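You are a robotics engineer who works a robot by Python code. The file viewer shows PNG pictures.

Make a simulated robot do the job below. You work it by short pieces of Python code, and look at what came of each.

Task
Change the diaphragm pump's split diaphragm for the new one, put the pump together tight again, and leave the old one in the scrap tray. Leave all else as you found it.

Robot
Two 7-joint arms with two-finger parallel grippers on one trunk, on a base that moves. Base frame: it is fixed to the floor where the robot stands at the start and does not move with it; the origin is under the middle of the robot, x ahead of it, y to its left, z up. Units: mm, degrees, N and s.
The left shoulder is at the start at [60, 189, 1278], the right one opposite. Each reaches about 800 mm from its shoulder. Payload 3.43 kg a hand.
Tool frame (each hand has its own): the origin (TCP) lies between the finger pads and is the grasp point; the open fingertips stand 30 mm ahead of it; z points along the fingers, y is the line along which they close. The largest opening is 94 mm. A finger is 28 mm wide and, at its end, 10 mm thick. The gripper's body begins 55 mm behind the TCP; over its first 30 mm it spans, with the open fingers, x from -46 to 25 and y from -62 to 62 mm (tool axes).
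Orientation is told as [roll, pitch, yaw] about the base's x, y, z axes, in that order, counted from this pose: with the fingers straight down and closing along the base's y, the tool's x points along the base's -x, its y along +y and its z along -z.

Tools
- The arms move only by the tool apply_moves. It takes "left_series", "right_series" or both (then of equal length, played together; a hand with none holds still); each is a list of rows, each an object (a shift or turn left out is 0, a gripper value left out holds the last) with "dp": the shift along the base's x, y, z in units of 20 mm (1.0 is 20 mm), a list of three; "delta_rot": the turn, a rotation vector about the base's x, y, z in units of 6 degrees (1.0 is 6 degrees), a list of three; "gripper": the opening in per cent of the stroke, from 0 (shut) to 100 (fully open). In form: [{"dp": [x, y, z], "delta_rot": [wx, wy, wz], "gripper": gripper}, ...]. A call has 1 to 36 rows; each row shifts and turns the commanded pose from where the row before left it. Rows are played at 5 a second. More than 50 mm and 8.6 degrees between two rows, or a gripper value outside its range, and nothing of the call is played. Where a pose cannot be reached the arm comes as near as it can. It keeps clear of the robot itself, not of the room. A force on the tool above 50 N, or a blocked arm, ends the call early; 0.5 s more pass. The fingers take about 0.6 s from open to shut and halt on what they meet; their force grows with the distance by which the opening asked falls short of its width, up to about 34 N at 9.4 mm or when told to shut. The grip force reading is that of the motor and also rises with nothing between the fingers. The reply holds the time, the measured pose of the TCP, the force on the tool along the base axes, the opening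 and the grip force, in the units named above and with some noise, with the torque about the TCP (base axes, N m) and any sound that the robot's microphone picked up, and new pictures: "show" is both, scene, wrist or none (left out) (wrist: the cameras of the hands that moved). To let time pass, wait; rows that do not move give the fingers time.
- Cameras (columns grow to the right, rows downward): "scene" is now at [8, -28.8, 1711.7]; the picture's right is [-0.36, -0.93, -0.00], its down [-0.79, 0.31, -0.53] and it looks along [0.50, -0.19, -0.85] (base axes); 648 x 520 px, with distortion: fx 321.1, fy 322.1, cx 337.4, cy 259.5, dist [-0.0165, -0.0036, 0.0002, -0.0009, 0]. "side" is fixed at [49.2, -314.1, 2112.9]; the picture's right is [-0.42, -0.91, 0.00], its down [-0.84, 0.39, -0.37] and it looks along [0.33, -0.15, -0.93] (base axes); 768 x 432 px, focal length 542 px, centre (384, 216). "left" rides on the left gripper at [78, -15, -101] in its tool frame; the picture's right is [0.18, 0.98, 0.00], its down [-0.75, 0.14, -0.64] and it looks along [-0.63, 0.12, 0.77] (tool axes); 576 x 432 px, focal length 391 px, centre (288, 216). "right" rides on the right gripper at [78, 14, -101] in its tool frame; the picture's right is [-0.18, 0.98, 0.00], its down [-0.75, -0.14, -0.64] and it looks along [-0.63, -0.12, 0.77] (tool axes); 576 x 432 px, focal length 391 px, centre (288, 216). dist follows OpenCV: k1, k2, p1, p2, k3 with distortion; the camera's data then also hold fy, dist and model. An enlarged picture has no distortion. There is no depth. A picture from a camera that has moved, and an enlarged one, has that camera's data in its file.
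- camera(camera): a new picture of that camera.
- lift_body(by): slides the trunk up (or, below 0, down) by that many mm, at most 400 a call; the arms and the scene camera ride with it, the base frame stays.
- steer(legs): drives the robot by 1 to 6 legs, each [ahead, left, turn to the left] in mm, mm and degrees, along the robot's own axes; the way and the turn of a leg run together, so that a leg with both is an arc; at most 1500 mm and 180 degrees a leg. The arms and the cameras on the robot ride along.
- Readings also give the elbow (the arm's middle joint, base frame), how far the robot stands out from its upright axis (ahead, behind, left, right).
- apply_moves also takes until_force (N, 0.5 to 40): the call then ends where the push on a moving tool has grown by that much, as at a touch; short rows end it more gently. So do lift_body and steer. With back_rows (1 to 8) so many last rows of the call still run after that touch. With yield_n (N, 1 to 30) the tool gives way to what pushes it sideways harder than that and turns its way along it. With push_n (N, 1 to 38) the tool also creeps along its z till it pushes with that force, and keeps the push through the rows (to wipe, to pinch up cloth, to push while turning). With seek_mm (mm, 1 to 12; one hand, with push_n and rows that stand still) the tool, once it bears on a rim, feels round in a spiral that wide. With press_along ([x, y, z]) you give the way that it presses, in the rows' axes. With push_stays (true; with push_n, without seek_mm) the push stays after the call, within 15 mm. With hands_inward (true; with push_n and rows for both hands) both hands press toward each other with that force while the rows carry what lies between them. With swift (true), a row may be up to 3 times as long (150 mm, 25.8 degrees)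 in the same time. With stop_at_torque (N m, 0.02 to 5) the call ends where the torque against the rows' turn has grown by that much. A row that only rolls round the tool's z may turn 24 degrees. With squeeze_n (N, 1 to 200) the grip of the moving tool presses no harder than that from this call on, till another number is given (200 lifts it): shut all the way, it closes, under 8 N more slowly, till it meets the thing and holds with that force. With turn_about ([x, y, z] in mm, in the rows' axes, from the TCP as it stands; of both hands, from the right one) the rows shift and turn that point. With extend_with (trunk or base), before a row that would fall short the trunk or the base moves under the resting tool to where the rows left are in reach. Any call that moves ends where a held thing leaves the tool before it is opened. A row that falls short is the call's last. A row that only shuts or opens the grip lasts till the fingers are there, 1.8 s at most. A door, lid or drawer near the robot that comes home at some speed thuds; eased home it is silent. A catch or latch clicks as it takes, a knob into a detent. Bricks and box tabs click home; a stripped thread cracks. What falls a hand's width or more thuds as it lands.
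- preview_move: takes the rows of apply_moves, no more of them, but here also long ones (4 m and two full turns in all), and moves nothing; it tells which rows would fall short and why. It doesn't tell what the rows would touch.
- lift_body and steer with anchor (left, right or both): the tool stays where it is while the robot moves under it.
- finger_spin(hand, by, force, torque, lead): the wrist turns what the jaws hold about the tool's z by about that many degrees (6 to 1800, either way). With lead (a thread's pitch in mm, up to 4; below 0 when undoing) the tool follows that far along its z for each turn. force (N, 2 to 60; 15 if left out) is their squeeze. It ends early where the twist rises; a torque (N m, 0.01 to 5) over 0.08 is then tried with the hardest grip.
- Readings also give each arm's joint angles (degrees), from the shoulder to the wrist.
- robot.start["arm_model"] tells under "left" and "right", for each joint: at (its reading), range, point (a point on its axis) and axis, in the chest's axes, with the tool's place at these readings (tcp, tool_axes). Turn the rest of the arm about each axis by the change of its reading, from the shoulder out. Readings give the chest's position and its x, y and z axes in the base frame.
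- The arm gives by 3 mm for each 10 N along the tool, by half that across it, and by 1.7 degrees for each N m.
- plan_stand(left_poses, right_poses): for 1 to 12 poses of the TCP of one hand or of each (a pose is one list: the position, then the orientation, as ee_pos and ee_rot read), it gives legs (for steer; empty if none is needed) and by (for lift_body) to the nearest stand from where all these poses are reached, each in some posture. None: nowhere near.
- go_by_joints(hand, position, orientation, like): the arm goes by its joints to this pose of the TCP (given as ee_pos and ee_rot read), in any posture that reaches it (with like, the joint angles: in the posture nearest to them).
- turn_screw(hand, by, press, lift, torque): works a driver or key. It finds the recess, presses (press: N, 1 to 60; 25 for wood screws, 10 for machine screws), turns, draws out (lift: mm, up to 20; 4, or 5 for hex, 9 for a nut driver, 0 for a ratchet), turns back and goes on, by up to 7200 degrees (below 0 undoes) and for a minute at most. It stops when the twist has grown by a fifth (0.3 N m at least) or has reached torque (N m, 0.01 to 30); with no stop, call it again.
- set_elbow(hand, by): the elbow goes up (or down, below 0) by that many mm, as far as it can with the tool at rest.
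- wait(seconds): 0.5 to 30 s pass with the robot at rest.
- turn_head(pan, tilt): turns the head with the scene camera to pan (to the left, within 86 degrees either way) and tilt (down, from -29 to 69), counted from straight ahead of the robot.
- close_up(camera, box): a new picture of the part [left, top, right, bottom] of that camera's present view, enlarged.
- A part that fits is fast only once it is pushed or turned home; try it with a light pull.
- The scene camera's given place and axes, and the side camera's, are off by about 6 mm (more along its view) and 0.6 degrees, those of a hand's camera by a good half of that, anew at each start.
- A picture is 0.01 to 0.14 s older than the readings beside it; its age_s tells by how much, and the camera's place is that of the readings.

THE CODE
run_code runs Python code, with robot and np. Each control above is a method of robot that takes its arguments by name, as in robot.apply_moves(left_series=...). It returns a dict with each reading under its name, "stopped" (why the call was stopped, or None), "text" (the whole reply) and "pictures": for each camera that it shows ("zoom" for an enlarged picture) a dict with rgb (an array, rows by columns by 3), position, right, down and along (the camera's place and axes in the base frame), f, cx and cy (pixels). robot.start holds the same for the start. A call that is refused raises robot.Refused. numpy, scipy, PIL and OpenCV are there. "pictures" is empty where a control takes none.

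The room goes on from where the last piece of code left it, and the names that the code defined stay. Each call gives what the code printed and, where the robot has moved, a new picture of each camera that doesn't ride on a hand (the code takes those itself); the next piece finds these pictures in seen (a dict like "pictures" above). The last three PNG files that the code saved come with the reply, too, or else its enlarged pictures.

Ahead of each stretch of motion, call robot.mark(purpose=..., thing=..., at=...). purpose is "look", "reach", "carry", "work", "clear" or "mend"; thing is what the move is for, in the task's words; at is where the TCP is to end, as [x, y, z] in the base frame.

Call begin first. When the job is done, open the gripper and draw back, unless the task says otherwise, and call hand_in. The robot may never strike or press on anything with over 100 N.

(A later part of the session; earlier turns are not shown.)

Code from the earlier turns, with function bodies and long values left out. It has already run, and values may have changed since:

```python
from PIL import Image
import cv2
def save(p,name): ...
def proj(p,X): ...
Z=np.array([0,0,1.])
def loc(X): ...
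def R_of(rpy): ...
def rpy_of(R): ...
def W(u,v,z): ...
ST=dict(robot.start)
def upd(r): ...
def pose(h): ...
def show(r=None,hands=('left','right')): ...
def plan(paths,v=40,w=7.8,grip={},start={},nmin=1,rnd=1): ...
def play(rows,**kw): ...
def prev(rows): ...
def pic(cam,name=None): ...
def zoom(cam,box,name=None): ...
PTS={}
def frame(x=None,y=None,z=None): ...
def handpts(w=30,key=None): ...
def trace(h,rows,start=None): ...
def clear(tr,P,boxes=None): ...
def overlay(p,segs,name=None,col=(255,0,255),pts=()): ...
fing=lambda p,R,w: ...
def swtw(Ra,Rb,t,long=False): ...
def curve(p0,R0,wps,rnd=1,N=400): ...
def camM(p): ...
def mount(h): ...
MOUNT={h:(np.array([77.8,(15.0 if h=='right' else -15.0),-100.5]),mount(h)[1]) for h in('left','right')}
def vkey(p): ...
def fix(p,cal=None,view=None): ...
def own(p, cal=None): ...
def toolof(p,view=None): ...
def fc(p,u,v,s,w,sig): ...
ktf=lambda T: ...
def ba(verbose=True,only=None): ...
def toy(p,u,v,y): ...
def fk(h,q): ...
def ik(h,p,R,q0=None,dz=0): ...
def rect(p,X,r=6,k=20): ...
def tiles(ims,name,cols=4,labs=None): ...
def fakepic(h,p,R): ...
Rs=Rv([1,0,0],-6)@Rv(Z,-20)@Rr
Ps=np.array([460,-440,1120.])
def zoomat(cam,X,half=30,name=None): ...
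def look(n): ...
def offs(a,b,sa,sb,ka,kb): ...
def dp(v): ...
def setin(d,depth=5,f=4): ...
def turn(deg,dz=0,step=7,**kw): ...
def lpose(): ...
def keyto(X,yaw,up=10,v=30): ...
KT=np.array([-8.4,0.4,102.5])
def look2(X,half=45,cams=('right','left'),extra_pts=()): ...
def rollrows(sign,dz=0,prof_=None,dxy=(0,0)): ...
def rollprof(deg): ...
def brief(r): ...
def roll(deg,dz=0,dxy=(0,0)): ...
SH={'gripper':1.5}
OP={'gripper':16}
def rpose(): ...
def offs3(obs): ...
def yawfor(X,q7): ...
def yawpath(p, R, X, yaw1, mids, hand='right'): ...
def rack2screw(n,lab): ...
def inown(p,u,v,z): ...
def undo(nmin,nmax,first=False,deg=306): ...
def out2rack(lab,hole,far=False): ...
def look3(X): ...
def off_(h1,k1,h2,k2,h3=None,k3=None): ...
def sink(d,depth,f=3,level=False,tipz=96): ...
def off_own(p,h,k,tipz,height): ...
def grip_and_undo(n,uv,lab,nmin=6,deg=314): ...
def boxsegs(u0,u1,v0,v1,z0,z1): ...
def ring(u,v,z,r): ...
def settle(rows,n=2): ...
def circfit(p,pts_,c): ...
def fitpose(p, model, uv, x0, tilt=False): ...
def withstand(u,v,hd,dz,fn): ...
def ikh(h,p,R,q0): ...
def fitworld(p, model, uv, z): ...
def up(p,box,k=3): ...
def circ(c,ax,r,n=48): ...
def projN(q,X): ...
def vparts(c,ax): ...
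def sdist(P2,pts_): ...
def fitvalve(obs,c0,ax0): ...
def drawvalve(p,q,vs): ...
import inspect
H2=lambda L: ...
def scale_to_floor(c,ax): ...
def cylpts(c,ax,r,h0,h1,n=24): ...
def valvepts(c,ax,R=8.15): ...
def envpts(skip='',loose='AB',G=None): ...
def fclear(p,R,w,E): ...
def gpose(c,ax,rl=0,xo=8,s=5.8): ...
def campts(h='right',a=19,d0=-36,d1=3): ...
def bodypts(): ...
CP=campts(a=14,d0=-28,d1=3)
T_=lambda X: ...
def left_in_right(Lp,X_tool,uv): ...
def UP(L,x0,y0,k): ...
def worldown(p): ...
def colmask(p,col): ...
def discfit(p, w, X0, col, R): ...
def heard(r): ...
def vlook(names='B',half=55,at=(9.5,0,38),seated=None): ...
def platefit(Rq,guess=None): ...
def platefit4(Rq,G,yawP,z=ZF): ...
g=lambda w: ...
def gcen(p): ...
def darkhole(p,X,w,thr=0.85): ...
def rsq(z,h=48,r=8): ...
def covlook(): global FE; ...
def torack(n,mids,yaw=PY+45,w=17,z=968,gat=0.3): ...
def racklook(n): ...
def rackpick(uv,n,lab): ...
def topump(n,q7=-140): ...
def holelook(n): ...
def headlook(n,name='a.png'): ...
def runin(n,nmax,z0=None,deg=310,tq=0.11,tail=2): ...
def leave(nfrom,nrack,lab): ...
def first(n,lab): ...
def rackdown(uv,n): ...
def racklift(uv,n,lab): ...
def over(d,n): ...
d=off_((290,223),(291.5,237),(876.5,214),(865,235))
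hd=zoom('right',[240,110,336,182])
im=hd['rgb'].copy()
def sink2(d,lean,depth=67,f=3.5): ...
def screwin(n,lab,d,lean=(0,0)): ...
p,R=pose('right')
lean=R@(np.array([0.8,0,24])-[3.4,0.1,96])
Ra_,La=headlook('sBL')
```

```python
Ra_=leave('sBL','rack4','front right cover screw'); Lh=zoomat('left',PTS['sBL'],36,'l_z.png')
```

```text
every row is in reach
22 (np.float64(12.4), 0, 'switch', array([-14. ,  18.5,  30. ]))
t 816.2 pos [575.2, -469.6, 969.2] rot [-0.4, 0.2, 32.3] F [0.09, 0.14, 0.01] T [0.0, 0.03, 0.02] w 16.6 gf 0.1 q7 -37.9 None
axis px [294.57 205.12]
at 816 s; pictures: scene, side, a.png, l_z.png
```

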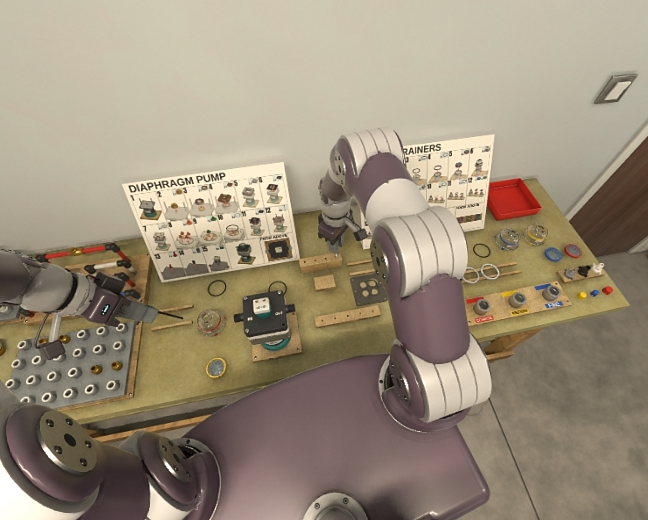

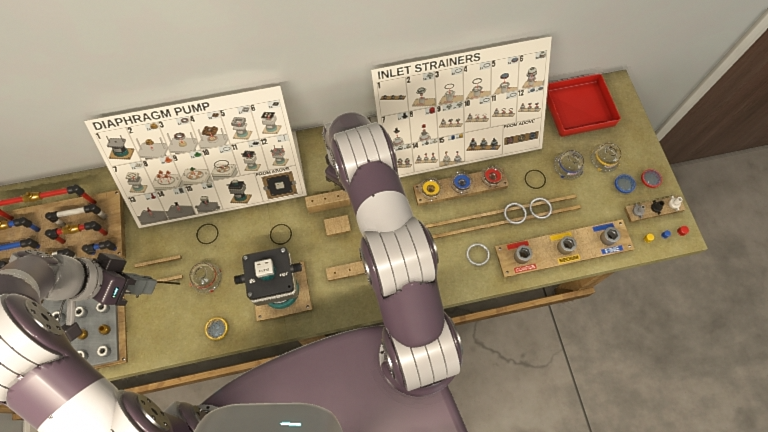

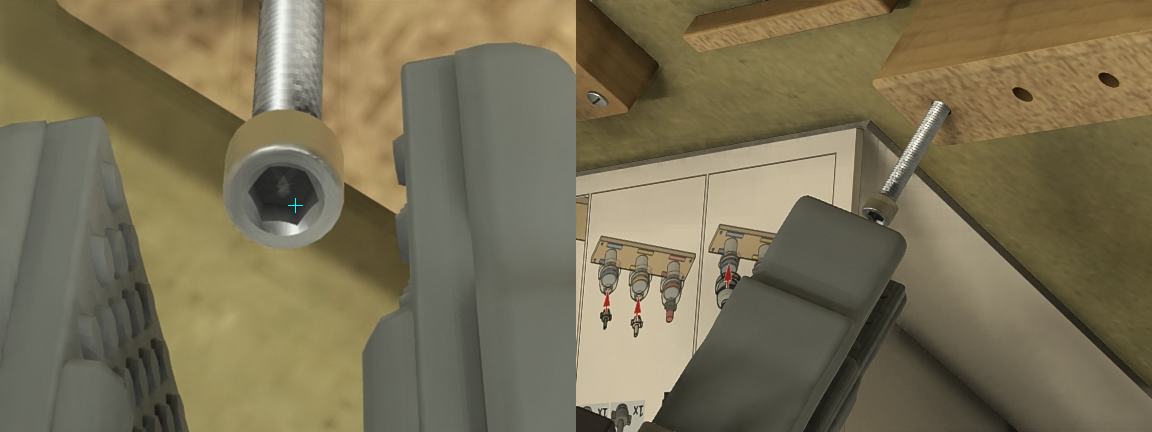

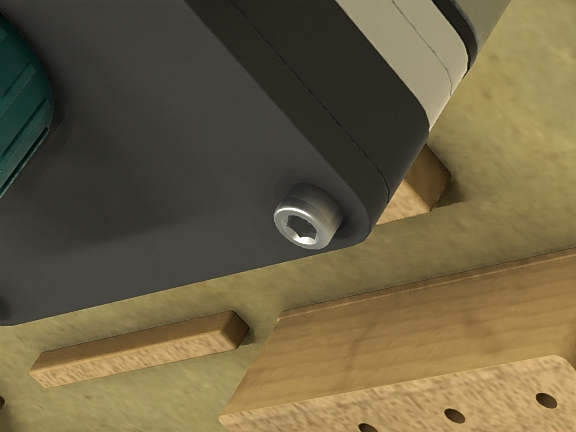

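```python
if rackpick((283,197),'sFR','front right cover screw'):
    rows,ok=topump('sFR',-158)
    if ok:
        r=play(settle(rows,3)); brief(r); Ra_,La=holelook('sFR')
        hd=zoom('right',[240,110,336,182]); im=hd['rgb'].copy()
        for X in[(0,0,24),(2,0,24)]: cv2.drawMarker(im,tuple(np.round(proj(own(hd),X)).astype(int)),(0,255,255),0,10,1)
        Image.fromarray(im).save('b.png')
```

```text
head in tool [ 0.74 -0.64 40.2 ]
t 818.0 pos [575.4, -468.9, 954.0] rot [-0.3, 0.3, 32.3] F [0.01, -0.07, 0.03] T [0.0, -0.02, 0.01] w 7.0 gf 33.9 q7 -37.8 None
t 820.1 pos [574.0, -470.5, 993.3] rot [-0.3, 0.3, 32.3] F [0.2, -0.2, -0.7] T [-0.01, 0.0, 0.02] w 7.0 gf 33.2 q7 -38.0 None
every row is in reach
23 (np.float64(11.6), 19, 'heads', array([ 0.,  0., 97.])) yaw 190.57987137898266
to left hand 142.0698600127539
t 825.1 pos [382.4, -253.1, 1121.8] rot [0.0, 0.0, -169.6] F [0.17, 0.15, -0.16] T [0.03, 0.04, -0.03] w 7.0 gf 34.3 q7 -157.2 None
at 825 s; pictures: scene, side, a.png, b.png
```

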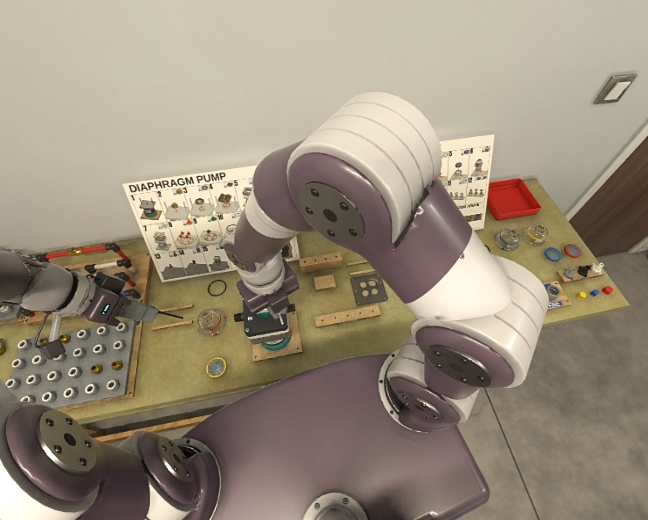

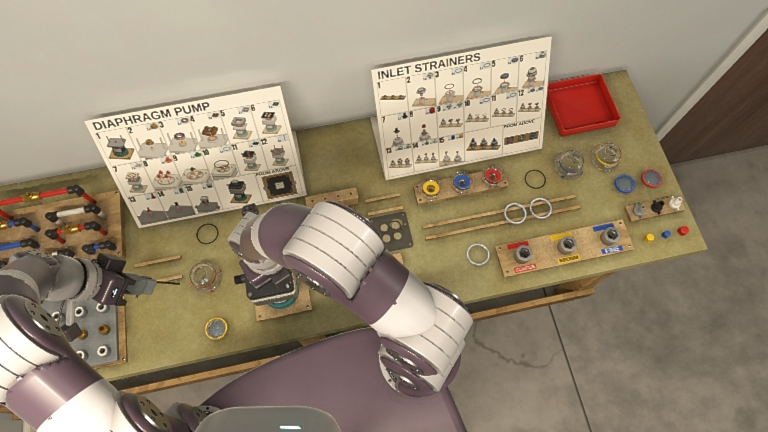

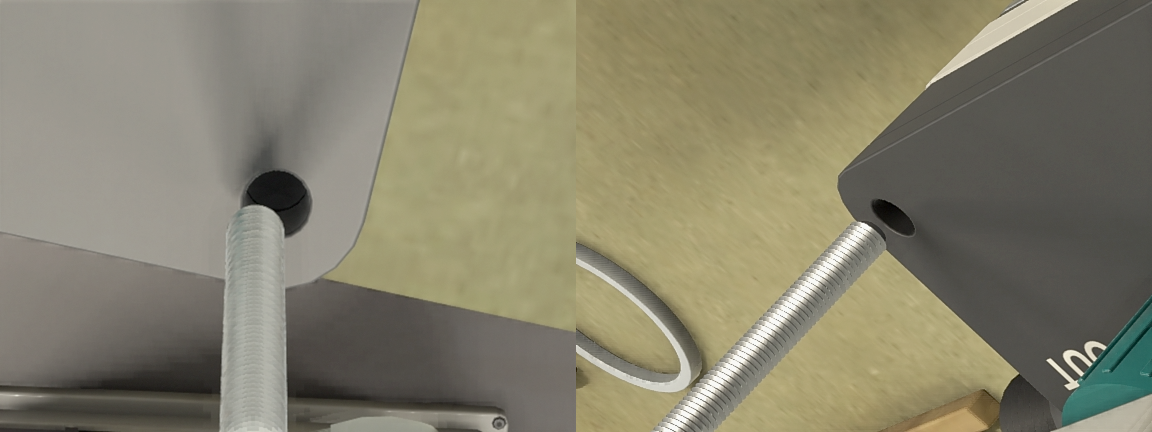

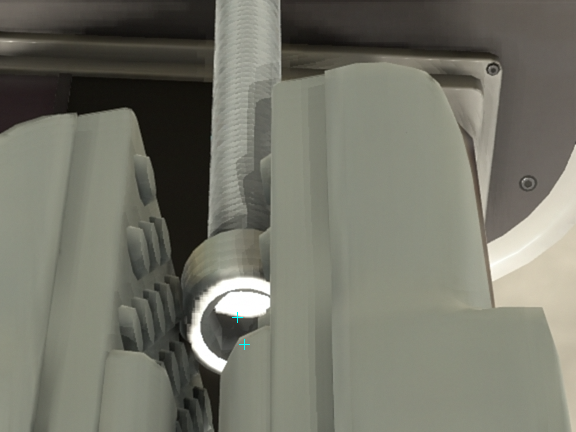

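```python
d=off_((276,203.5),(255,232),(893,217),(867.5,237))
Ra_,La=over(d,'sFR')
```

```text
hole [ 381.91 -252.92 1018.28] [0.6, 0.6] tip [ 381.64 -251.15 1024.1 ] [0.5, 0.5] tip-hole [-0.27  1.77  5.82] tip in tool [ 0.24 -0.48 97.28]
t 826.2 pos [382.8, -255.3, 1119.8] rot [0.0, 0.0, -169.7] F [-0.04, -0.38, 0.23] T [0.02, 0.01, -0.01] w 7.0 gf 33.5 q7 -157.5 None
at 826 s; pictures: scene, side, a.png
```

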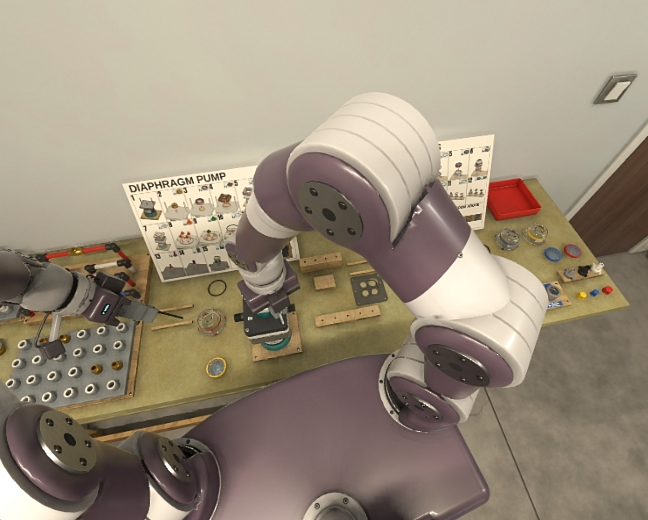

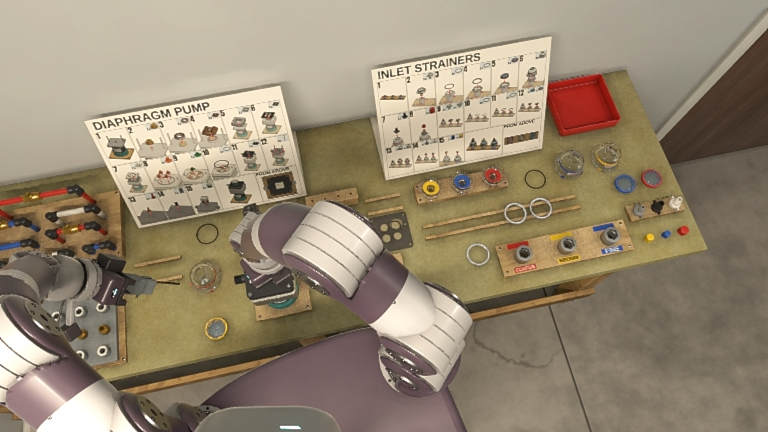

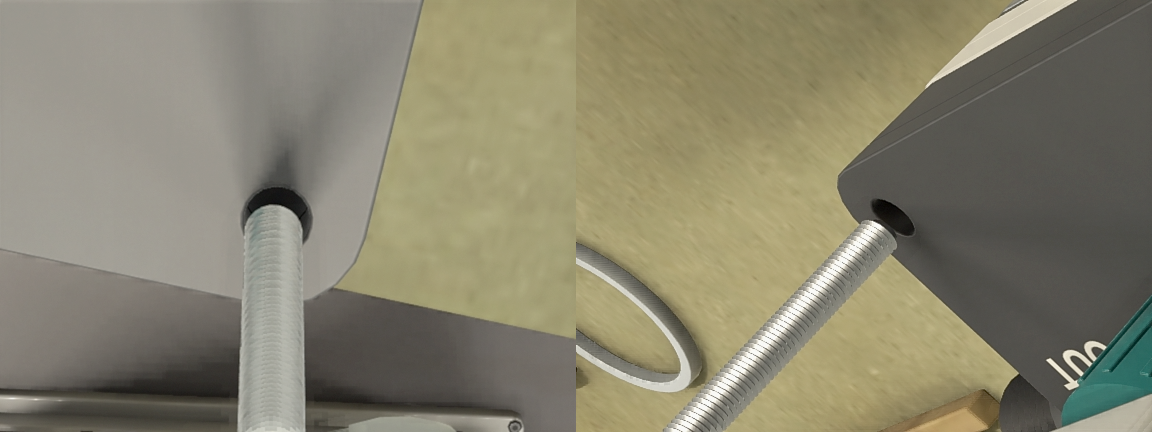

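```python
def runin(n,nmax,z0=None,deg=317,tq=0.11,tail=2):
    for i in range(nmax):
        F=np.array(ST.get('right_mean force',[0,0,0])); c=np.clip(F[:2]*0.1,-.4,.4)
        back=min(deg,ST['right_joint angles'][6]+161); dz=(z0 if (i==0 and z0 is not None) else 0.55)
        r=upd(robot.apply_moves(right_series=[OP]+roll(back,dz,c)+[{}]+[SH]))
        if r['stopped']: brief(r); break
        kw={'stop_at_torque':tq} if i>=nmax-tail else {}
        r=upd(robot.apply_moves(right_series=roll(-deg,-0.7)+[{},{}],**kw)); brief(r); heard(r)
        F=r.get('right_mean force',r['right_force'])
        if r['stopped'] or np.hypot(F[0],F[1])>9 or abs(F[2])>12: break
    return r
d=off_((276.5,220),(274,232),(893,217),(878.5,235.5))
p,R=pose('right'); lean=R@(np.array([1.2,0,24])-[0.2,-0.3,97]); print(lean)
r,s=sink2(d,lean); heard(r)
if s>61:
    r=first('sFR','front right cover screw')
    if r['right_mean force'][2]<-1.5: r=runin('sFR',5,z0=-1.2,tail=2)
Ra_,La=headlook('sFR')
```

```text
hole [ 381.36 -252.51 1018.78] [1.2, 1.2] tip [ 381.74 -252.35 1022.49] [1.2, 1.2] tip-hole [0.38 0.16 3.7 ] tip in tool [ 1.07 -0.33 96.91]
[ 1.04 -0.12 73.  ]
t 830.5 pos [380.4, -254.0, 1052.8] rot [0.0, 0.1, -169.7] F [1.7, 2.5, -1.0] T [0.0, -0.03, 0.03] w 7.0 gf 34.0 q7 -157.1 stopped in row 18 (right hand): the force on the tool changed by as much as was asked; the commanded pose now lies on the row's line, as far along as the tool got
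tip below top 63.70042819507489
t 834.2 pos [380.8, -255.3, 1051.9] rot [0.2, 0.1, -122.9] F [0.95, -1.03, 4.71] T [-0.06, -0.02, 0.01] w 7.0 gf 34.2 q7 156.1 None
t 835.1 pos [380.8, -255.3, 1051.9] rot [0.1, 0.1, -122.7] F [1.11, -0.1, -3.83] T [-0.02, -0.06, -0.02] w 7.0 gf 34.2 q7 155.9 None
t 843.9 pos [381.1, -254.0, 1050.9] rot [-0.1, 0.2, -122.9] F [2.81, 4.45, -0.28] T [0.06, -0.05, 0.02] w 6.7 gf 34.2 q7 154.9 None
t 852.3 pos [379.8, -253.9, 1051.4] rot [0.1, 0.0, -124.1] F [3.64, 0.19, 1.27] T [0.03, -0.03, -0.02] w 6.9 gf 34.0 q7 157.5 None
t 860.3 pos [380.2, -255.5, 1051.8] rot [0.0, 0.1, -123.8] F [1.86, 1.8, -0.11] T [0.1, -0.03, -0.01] w 7.1 gf 33.5 q7 156.2 None
t 868.2 pos [380.8, -256.3, 1051.0] rot [-0.2, -0.2, -123.8] F [3.3, -1.53, 0.6] T [0.0, -0.04, 0.0] w 6.8 gf 33.7 q7 157.3 None
t 876.8 pos [380.5, -255.0, 1050.5] rot [0.5, -0.3, -68.7] F [0.5, -0.4, 0.1] T [0.0, -0.08, -0.02] w 6.2 gf 34.3 q7 102.9 stopped in row 14 (right hand): the torque grew by the amount asked; the commanded pose is now the measured one
at 877 s; pictures: scene, side, a.png
```

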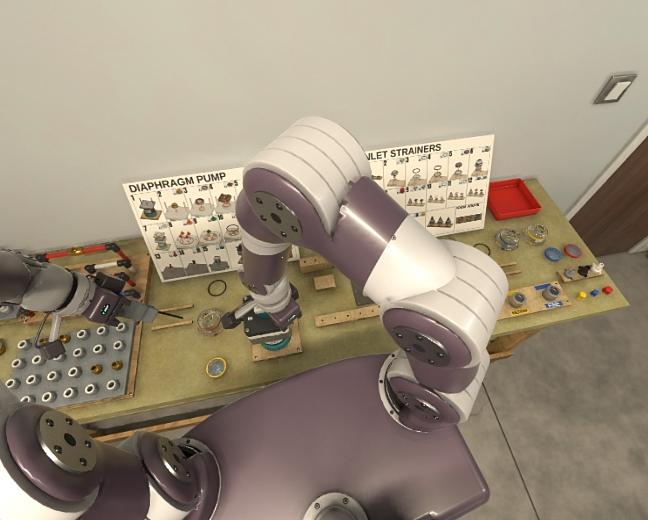

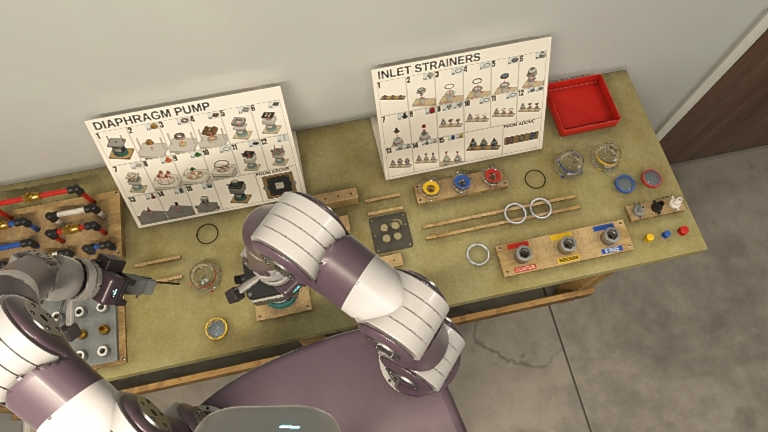

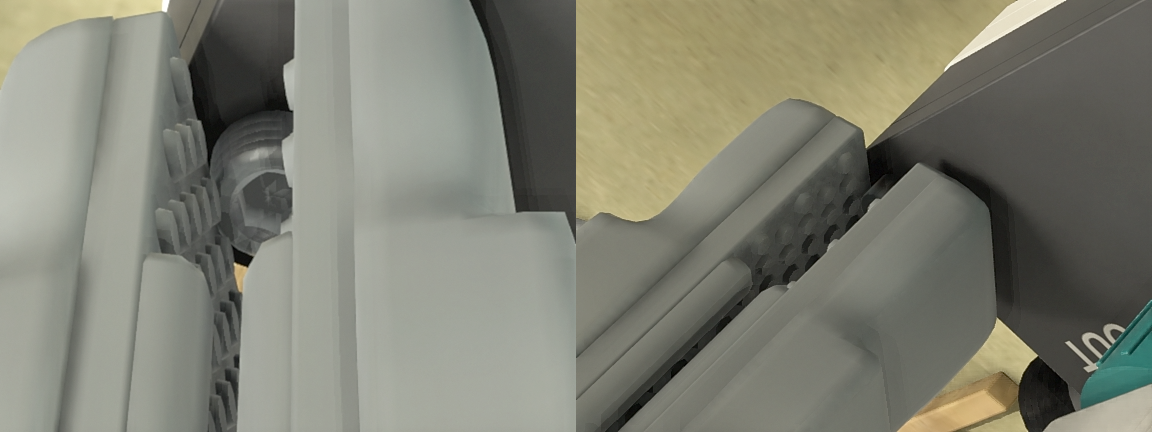

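```python
print(Ps,rpy_of(Rs),Rs)
for k in['HAND','RRH','RLH','RL2','RR2','PL2','KPICK','KT','ODSET']:
    print(k,globals().get(k))
qR=np.array(ST['right_joint angles']); print(qR,ST['left_joint angles'])
print(ikh('right',np.array(Ps,float),Rs,qR))
t_,M_=MOUNT['right']; cam=np.array(Ps)+Rs@t_; print('cam',loc(cam),Rs@M_[:,2])
Lk=pic('left','l_z.png')
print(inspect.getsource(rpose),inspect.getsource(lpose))
```

```text
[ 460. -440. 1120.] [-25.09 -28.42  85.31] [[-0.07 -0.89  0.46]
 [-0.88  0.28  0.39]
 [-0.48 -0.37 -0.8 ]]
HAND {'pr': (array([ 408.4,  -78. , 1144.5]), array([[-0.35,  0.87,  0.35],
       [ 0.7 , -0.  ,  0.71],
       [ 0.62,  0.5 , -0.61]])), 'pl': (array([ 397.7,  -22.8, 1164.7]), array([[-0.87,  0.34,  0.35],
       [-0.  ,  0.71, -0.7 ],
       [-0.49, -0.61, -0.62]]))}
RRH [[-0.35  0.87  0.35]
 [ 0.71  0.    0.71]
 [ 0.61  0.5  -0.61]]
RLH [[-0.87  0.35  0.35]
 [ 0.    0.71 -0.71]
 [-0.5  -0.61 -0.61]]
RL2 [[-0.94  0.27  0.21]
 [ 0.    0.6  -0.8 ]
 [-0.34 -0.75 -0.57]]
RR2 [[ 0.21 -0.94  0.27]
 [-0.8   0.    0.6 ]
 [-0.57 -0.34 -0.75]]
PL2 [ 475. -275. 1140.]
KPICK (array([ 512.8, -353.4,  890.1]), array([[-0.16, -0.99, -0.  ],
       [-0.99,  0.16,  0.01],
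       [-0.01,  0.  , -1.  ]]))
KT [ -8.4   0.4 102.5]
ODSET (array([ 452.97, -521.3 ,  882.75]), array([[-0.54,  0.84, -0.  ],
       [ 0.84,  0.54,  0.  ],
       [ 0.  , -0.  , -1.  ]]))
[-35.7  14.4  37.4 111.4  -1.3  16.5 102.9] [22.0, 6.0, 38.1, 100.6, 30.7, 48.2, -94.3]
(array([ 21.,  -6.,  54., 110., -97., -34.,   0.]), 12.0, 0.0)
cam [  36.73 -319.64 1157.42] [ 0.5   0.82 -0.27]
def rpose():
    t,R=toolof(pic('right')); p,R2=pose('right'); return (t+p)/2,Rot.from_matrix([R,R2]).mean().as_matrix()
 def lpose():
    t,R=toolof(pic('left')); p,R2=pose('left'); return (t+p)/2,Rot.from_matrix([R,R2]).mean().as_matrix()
at 877 s; pictures: l_z.png
```

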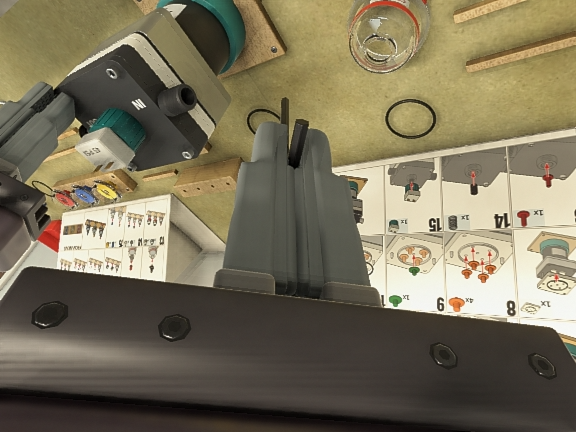

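```python
a=zoom('left',[380,225,520,330]); b=zoom('side',[85,85,305,230]); c=zoom('scene',[120,155,305,290])
Image.fromarray(a['rgb'][::-1,::-1]).save('a.png'); save(b,'b.png'); save(c,'c.png')
```

```text
at 877 s; pictures: a.png, b.png, c.png
```

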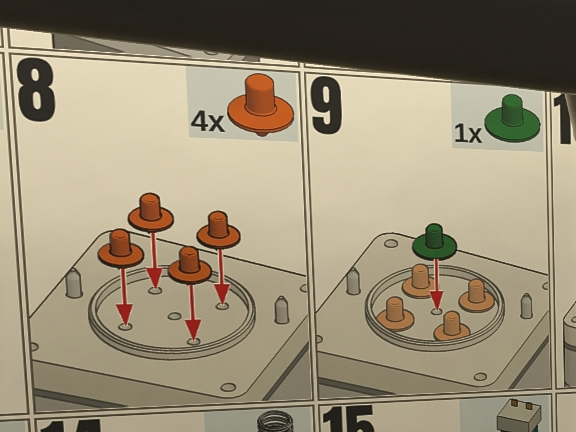

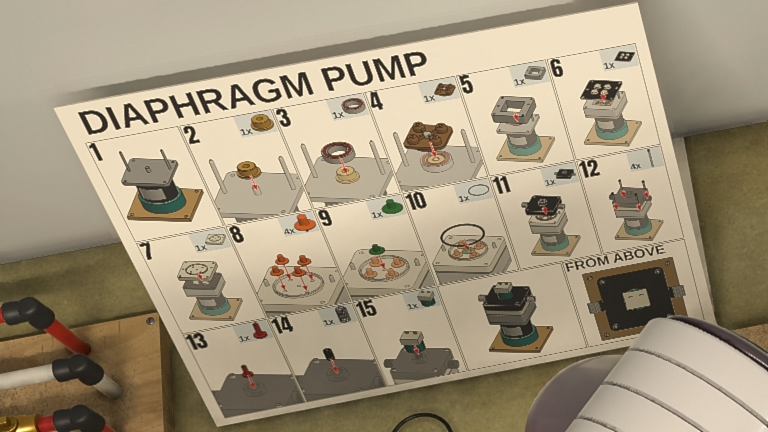

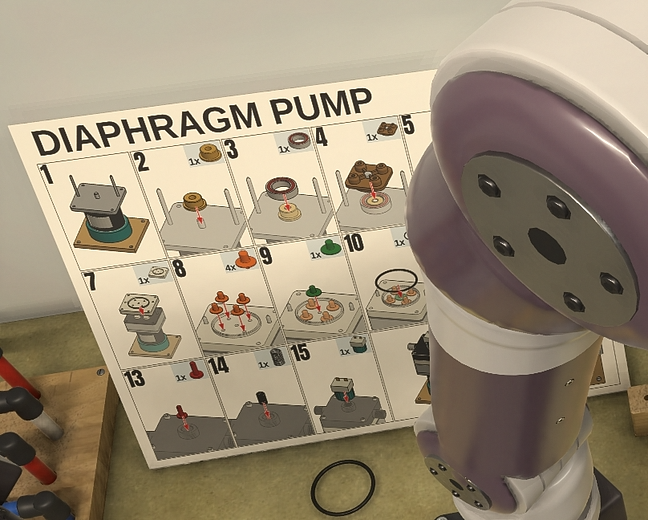

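```python
def hexim(p,X,r=6,k=24,ang=None):
    im=rect(p,X,r,k); im=(255*(im/255)**0.7).astype('u1'); return im
ims=[]
for n in['sFL','sBL','sBR']:
    p=zoomat('left',PTS[n],36); ims.append(hexim(p,PTS[n],7,28))
tiles(ims,'a.png',3,['FL','BL','BR'])
```

```text
at 877 s; pictures: a.png
```

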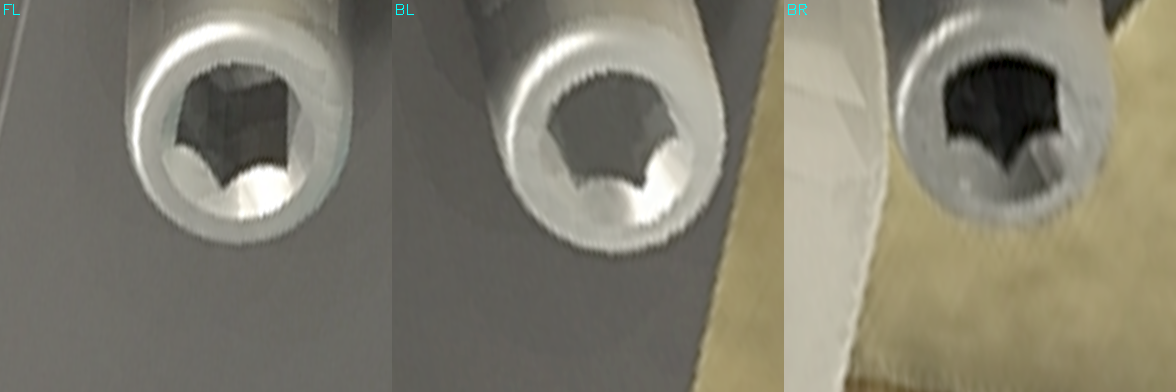

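```python
HEX={'sFL':17,'sBL':-2,'sBR':30.7}
p,R=pose('right')
rr=plan({'right':[(p+[0,0,16],R),(W(-42,-80,1090),R_of([0,0,-45])),(W(0,-160,1115),swtw(R_of([0,0,25]),Rs,0.2)),(Ps,Rs)]},w=8.3)['right_series']
lr,pk=keyto(PTS['sFL']+[0,0,6],-43,up=14,v=22); lr=lr['left_series']
n=len(rr); rows={'right_series':rr+[{}]*3,'left_series':[{}]*(n-len(lr))+lr+[{}]*3}
print(n,len(lr)); pv=prev(rows)
trR=trace('right',rows['right_series']); trL=trace('left',rows['left_series'])
HPR=np.vstack([handpts(16),CP]); HPL=np.vstack([handpts(4),campts('left',14,-28,3),[KT],[KT*0.6]])
print('hands apart',min(np.linalg.norm((HPR@a[1].T+a[0])[:,None]-(HPL@b[1].T+b[0])[None],axis=2).min() for a,b in zip(trR,trL)),clear(trR[2:],HPR),clear(trL,np.array([KT,KT*0.8,KT*0.6])))
if 'every row' in pv['text']:
    robot.mark(purpose='clear',thing='front right cover screw',at=list(map(float,Ps)))
    upd(robot.apply_moves(right_series=[g(20)]))
    robot.mark(purpose='reach',thing='hex key into the front left cover screw',at=[float(x) for x in pk-[0,0,9]])
    r=play(rows); show(r); a,b=look('sFL')
```

```text
22 11
every row is in reach
hands apart 120.60146690224197 (np.float64(16.0), 0, 'switch', array([14., 18., 30.])) (np.float64(11.6), 25, 'pump', array([ -8.4,   0.4, 102.5]))
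t 883.0 stopped: None
  left pos [393.0, -170.7, 1133.3] rot [0.0, 0.0, -42.9] F [0.3, 0.5, -1.2] T [-0.03, -0.03, -0.02] w 3.1 gf 34.1 q [-25.3, 2.6, 27.7, 121.1, 0.1, 28.5, -15.0]
  right pos [460.1, -438.4, 1119.7] rot [-25.1, -28.4, 85.1] F [0.4, 0.5, -0.6] T [0.0, -0.02, 0.0] w 20.2 gf 0.1 q [20.5, -14.4, 64.6, 103.0, 77.4, 33.6, -171.4]
tip-screw by readings [0.08 0.44 5.93] pred screw [288.8  216.49] [867.07 217.12] tip [293.03 241.64] [861.03 256.8 ]
at 883 s; pictures: scene, side, a.png
```

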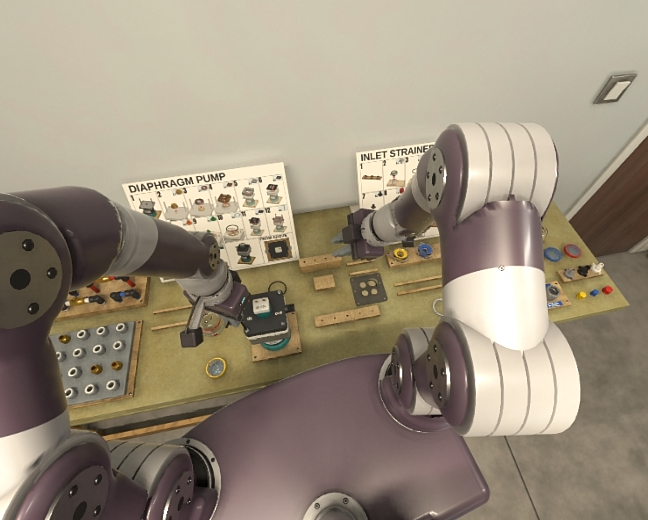

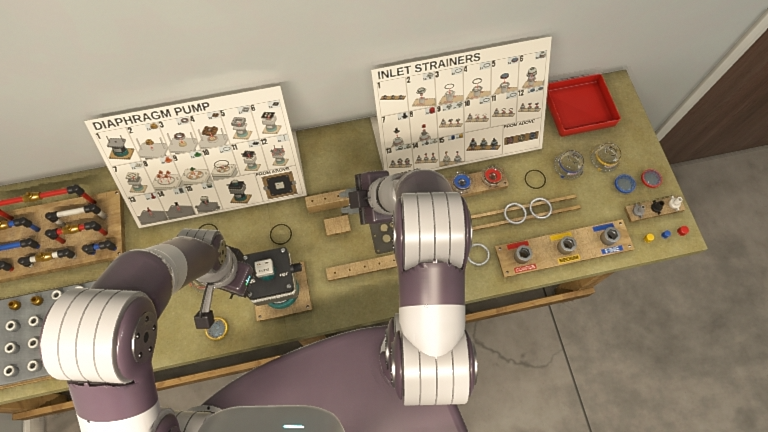

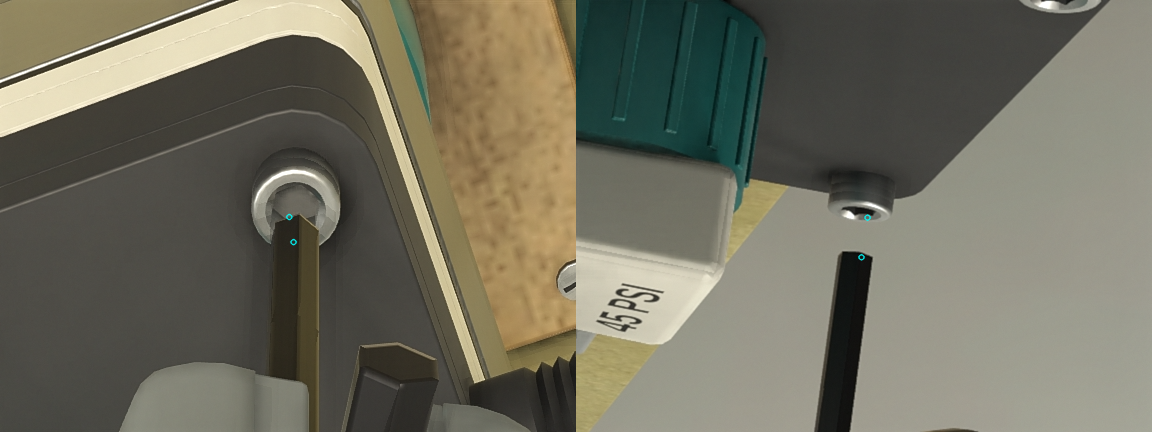

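```python
d,kt,S=offs(a,b,(295.5,208),(860,210),(295.5,238),(855.5,257))
r=setin(d,depth=4,f=3.5); heard(r); a,b=look('sFL')
```

```text
screw [ 398.6  -175.57 1022.23] [0.4, 0.4] tip [ 398.4  -175.43 1029.38] [0.4, 0.4] tip-screw [-0.2   0.13  7.14] tip in tool [ -8.41   0.85 102.65]
t 885.4 stopped: stopped in row 8 (left hand): the force on the tool changed by as much as was asked; the commanded pose now lies on the row's line, as far along as the tool got
  left pos [392.7, -171.4, 1123.4] rot [0.0, 0.0, -42.9] F [1.0, 0.2, 0.5] T [0.01, -0.01, -0.01] w 3.1 gf 34.5 q [-25.4, 3.7, 28.7, 120.9, 0.0, 26.7, -14.8]
tip below top 1.3299135716057435
tip-screw by readings [ 0.19 -0.9  -2.56] pred screw [288.6  216.25] [867.55 217.09] tip [281.29 211.26] [868.5  198.12]
at 885 s; pictures: scene, side, a.png
```

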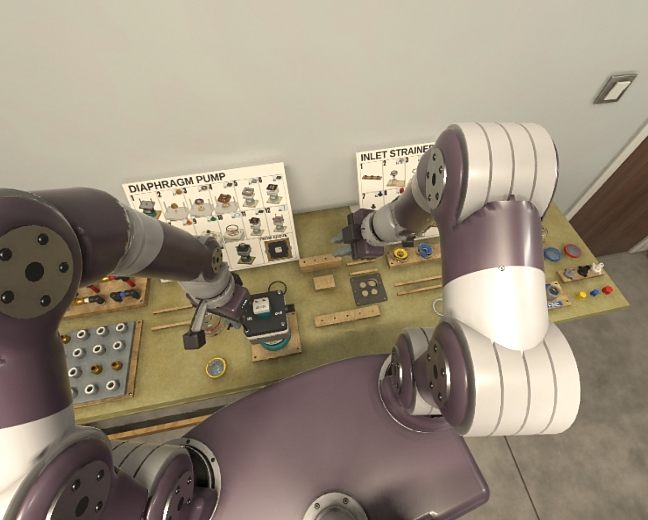

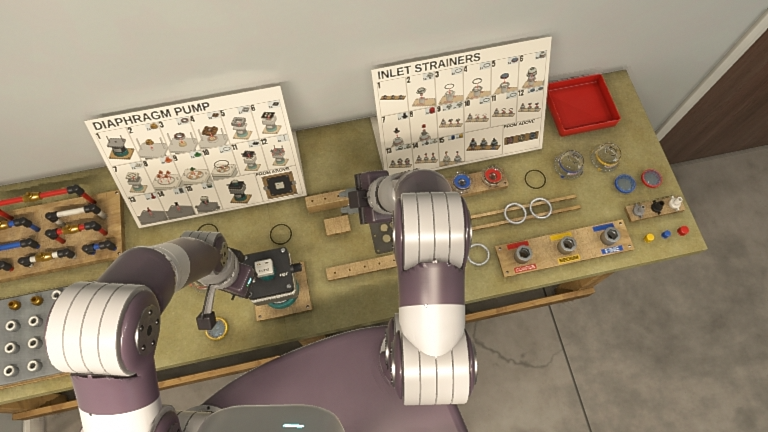

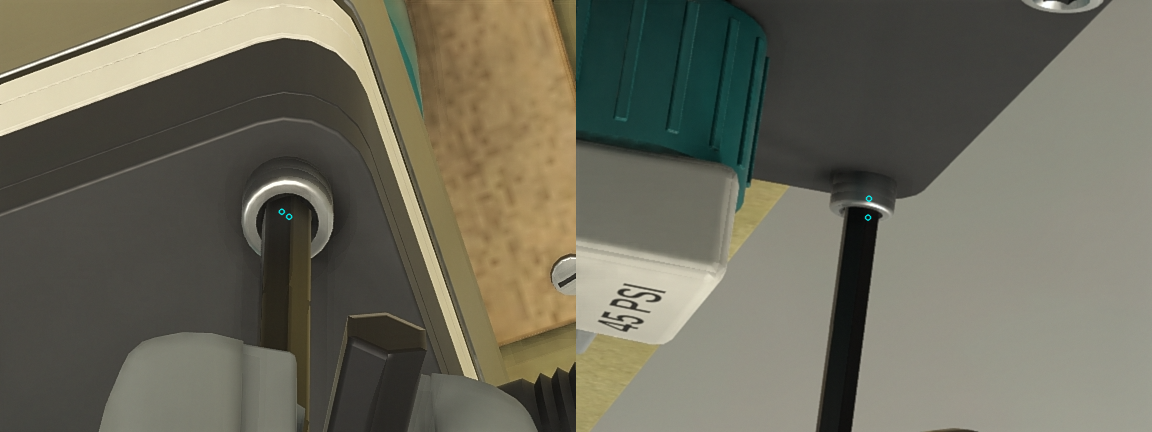

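```python
def depth(a,uv):
    zs=np.arange(90,110,0.05); e=[np.linalg.norm(proj(own(a),[KT[0],0.7,z])-uv) for z in zs]; print('key depth',round(102.6-zs[np.argmin(e)],2),'miss px',round(min(e),1))
depth(a,(287,220))
def tighten(lab,n,deg=60,tq=0.35,step=3,push=1.0):
    robot.mark(purpose='work',thing=lab+', tightened with the hex key',at=[float(x) for x in pose('left')[0]])
    R=pose('left')[1]; y0=ST['left_ee_rot'][2]; k=int(deg/step)
    rows=[dp([0,0,-push])]*(push>0)+[{'dp':[0,0,-0.15/k/20],'delta_rot':[0,0,-step/6]} for i in range(k)]
    r=upd(robot.apply_moves(left_series=rows,turn_about=(R@KT).tolist(),stop_at_torque=tq)); heard(r)
    print('turned',round(y0-r['left_ee_rot'][2],1),'rot',r['left_ee_rot'],'F',r['left_force'],'T',r['left_wrist_torque'],'w',r['left_width'],'gf',r['left_finger_force'],r['stopped']); return r
r=tighten('front left cover screw','sFL'); a,b=look('sFL')
```

```text
key depth 1.8 miss px 2.6
turned 59.8 rot [0.0, 0.0, -102.7] F [1.4, 0.2, 2.8] T [0.07, -0.06, 0.3] w 3.2 gf 34.0 None
tip-screw by readings [-0.16 -0.25 -2.95] pred screw [288.73 216.64] [867.47 216.31] tip [287.25 205.65] [871.4 196.7]
at 892 s; pictures: scene, side, a.png
```

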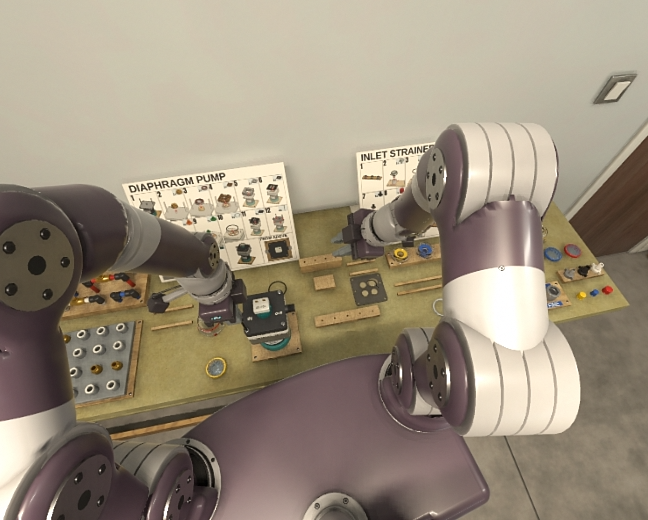

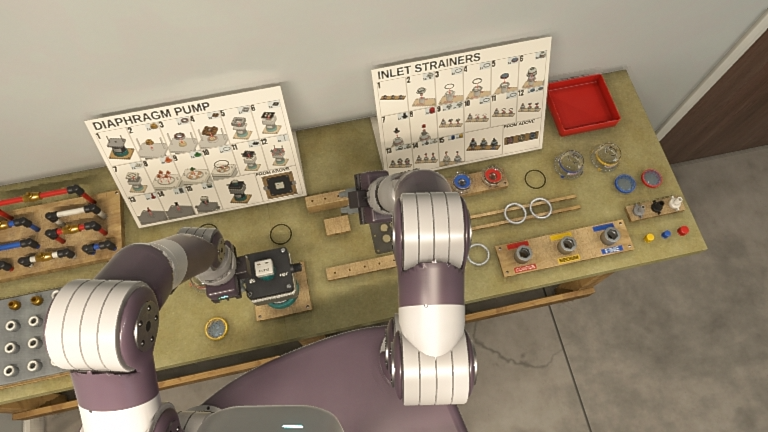

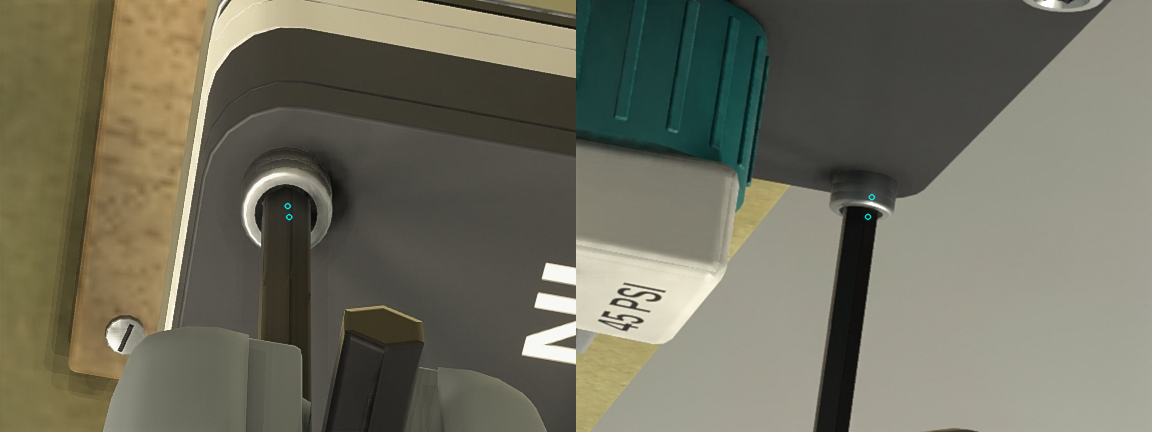

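```python
r=tighten('front left cover screw','sFL',deg=48,tq=0.17,step=4,push=0); a,b=look('sFL')
```

```text
turned 21.3 rot [0.2, 0.2, -124.0] F [0.0, -0.7, -0.2] T [0.02, 0.03, 0.1] w 3.2 gf 33.8 stopped in row 6 (left hand): the torque grew by the amount asked; the commanded pose is now the measured one
tip-screw by readings [ 0.77 -0.71 -3.77] pred screw [293.86 219.43] [869.27 217.31] tip [305.15 205.63] [866.68 190.42]
at 894 s; pictures: scene, side, a.png
```

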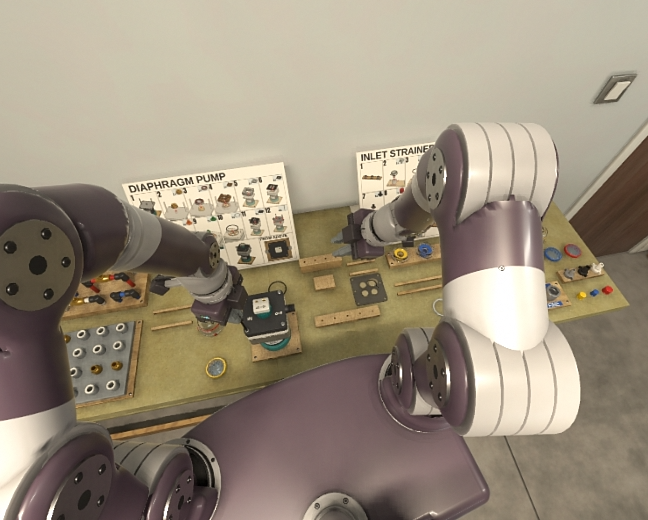

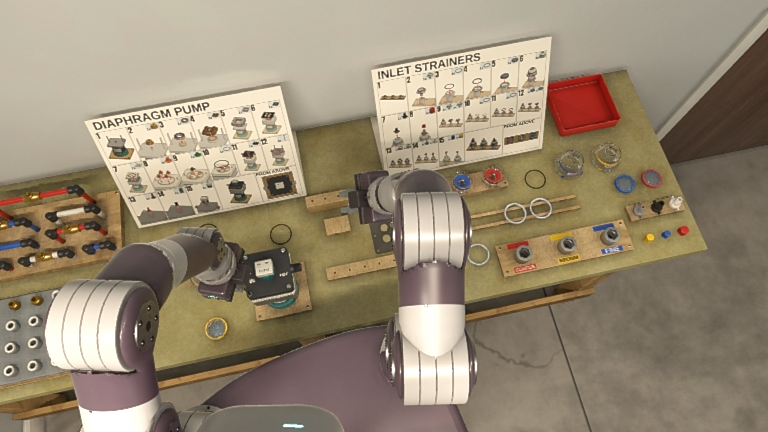

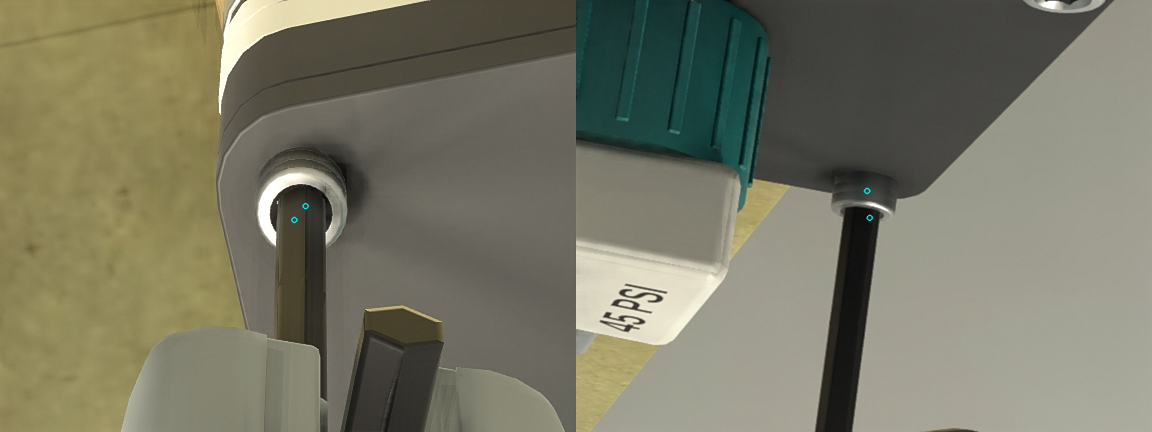

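```python
def keymove(n,yaw,up,lab,via=None):
    p,R=lpose(); T0=p+R@KT; X=PTS[n]+[0,0,6]; Rk=R_of([0,0,yaw]); wps=[(p+[0,0,7],R)]; T0=T0+[0,0,7]
    for s in (0.15,0.35,0.5,0.65,0.85,1):
        Ri=swtw(R,Rk,s); f=np.clip((s-0.08)/0.84,0,1); f=f*f*(3-2*f)
        Ti=T0+(X-T0)*f+Z*up*np.sin(np.pi*s)**0.8+(0 if via is None else np.array(via)*np.sin(np.pi*f)); wps.append((Ti-Ri@KT,Ri))
    rows=plan({'left':wps},v=22,start={'left':(p,R)}); rows['left_series']=[dp([0,0,0])][:0]+rows['left_series']
    pv=prev(rows); tr=trace('left',rows['left_series'],(p,R)); c=clear(tr[2:],np.array([KT,KT*0.8,KT*0.6,KT*0.4])); print(len(tr),c,'first steps',[(q+Q@KT-p-R@KT).round(1) for q,Q in tr[1:3]])
    pr,Rr=pose('right'); print('hands apart',min(np.linalg.norm((HPR@Rr.T+pr)[:,None]-(HPL@b[1].T+b[0])[None],axis=2).min() for b in tr))
    if 'every row' not in pv['text'] or c[0]<8: return None,None
    robot.mark(purpose='reach',thing='hex key into the '+lab,at=[float(x) for x in wps[-1][0]-[0,0,9]])
    r=play(settle(rows,3)); show(r,['left']); return look(n)
upd(robot.apply_moves(left_series=[dp([0,0,2]),dp([0,0,3])]))
a,b=keymove('sBR',-29.3,52,'back right cover screw')
p=zoomat('left',PTS['sFL'],36); q_=zoomat('left',PTS['sFR'],36); tiles([hexim(p,PTS['sFL'],7,28),hexim(q_,PTS['sFR'],7,28)],'b.png',2,['FL','FR'])
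```

```text
every row is in reach
16 (np.float64(9.9), 4, 'switch', array([ -8.4,   0.4, 102.5])) first steps [array([ 0., -0.,  7.]), array([ 0.4, -0.5, 19.9])]
hands apart 97.5428313359179
t 895.9 stopped: stopped in row 3 (left hand): the force on the tool passed its limit at 73 N (the readings are from after the stop); the commanded pose is now the measured one
  left pos [401.3, -169.6, 1131.8] rot [-0.2, 0.2, -122.2] F [-1.7, 0.5, 3.3] T [-0.01, 0.16, -0.02] w 3.5 gf 34.5 q [-24.4, 4.2, 27.6, 119.2, -0.5, 29.3, -94.9]
tip-screw by readings [-61.9   93.99   7.23] pred screw [290.42 217.71] [867.93 217.03] tip [-558.74 -322.25] [1405.52  589.48]
at 896 s; hardest force stop 73 N; pictures: scene, side, a.png, b.png
```

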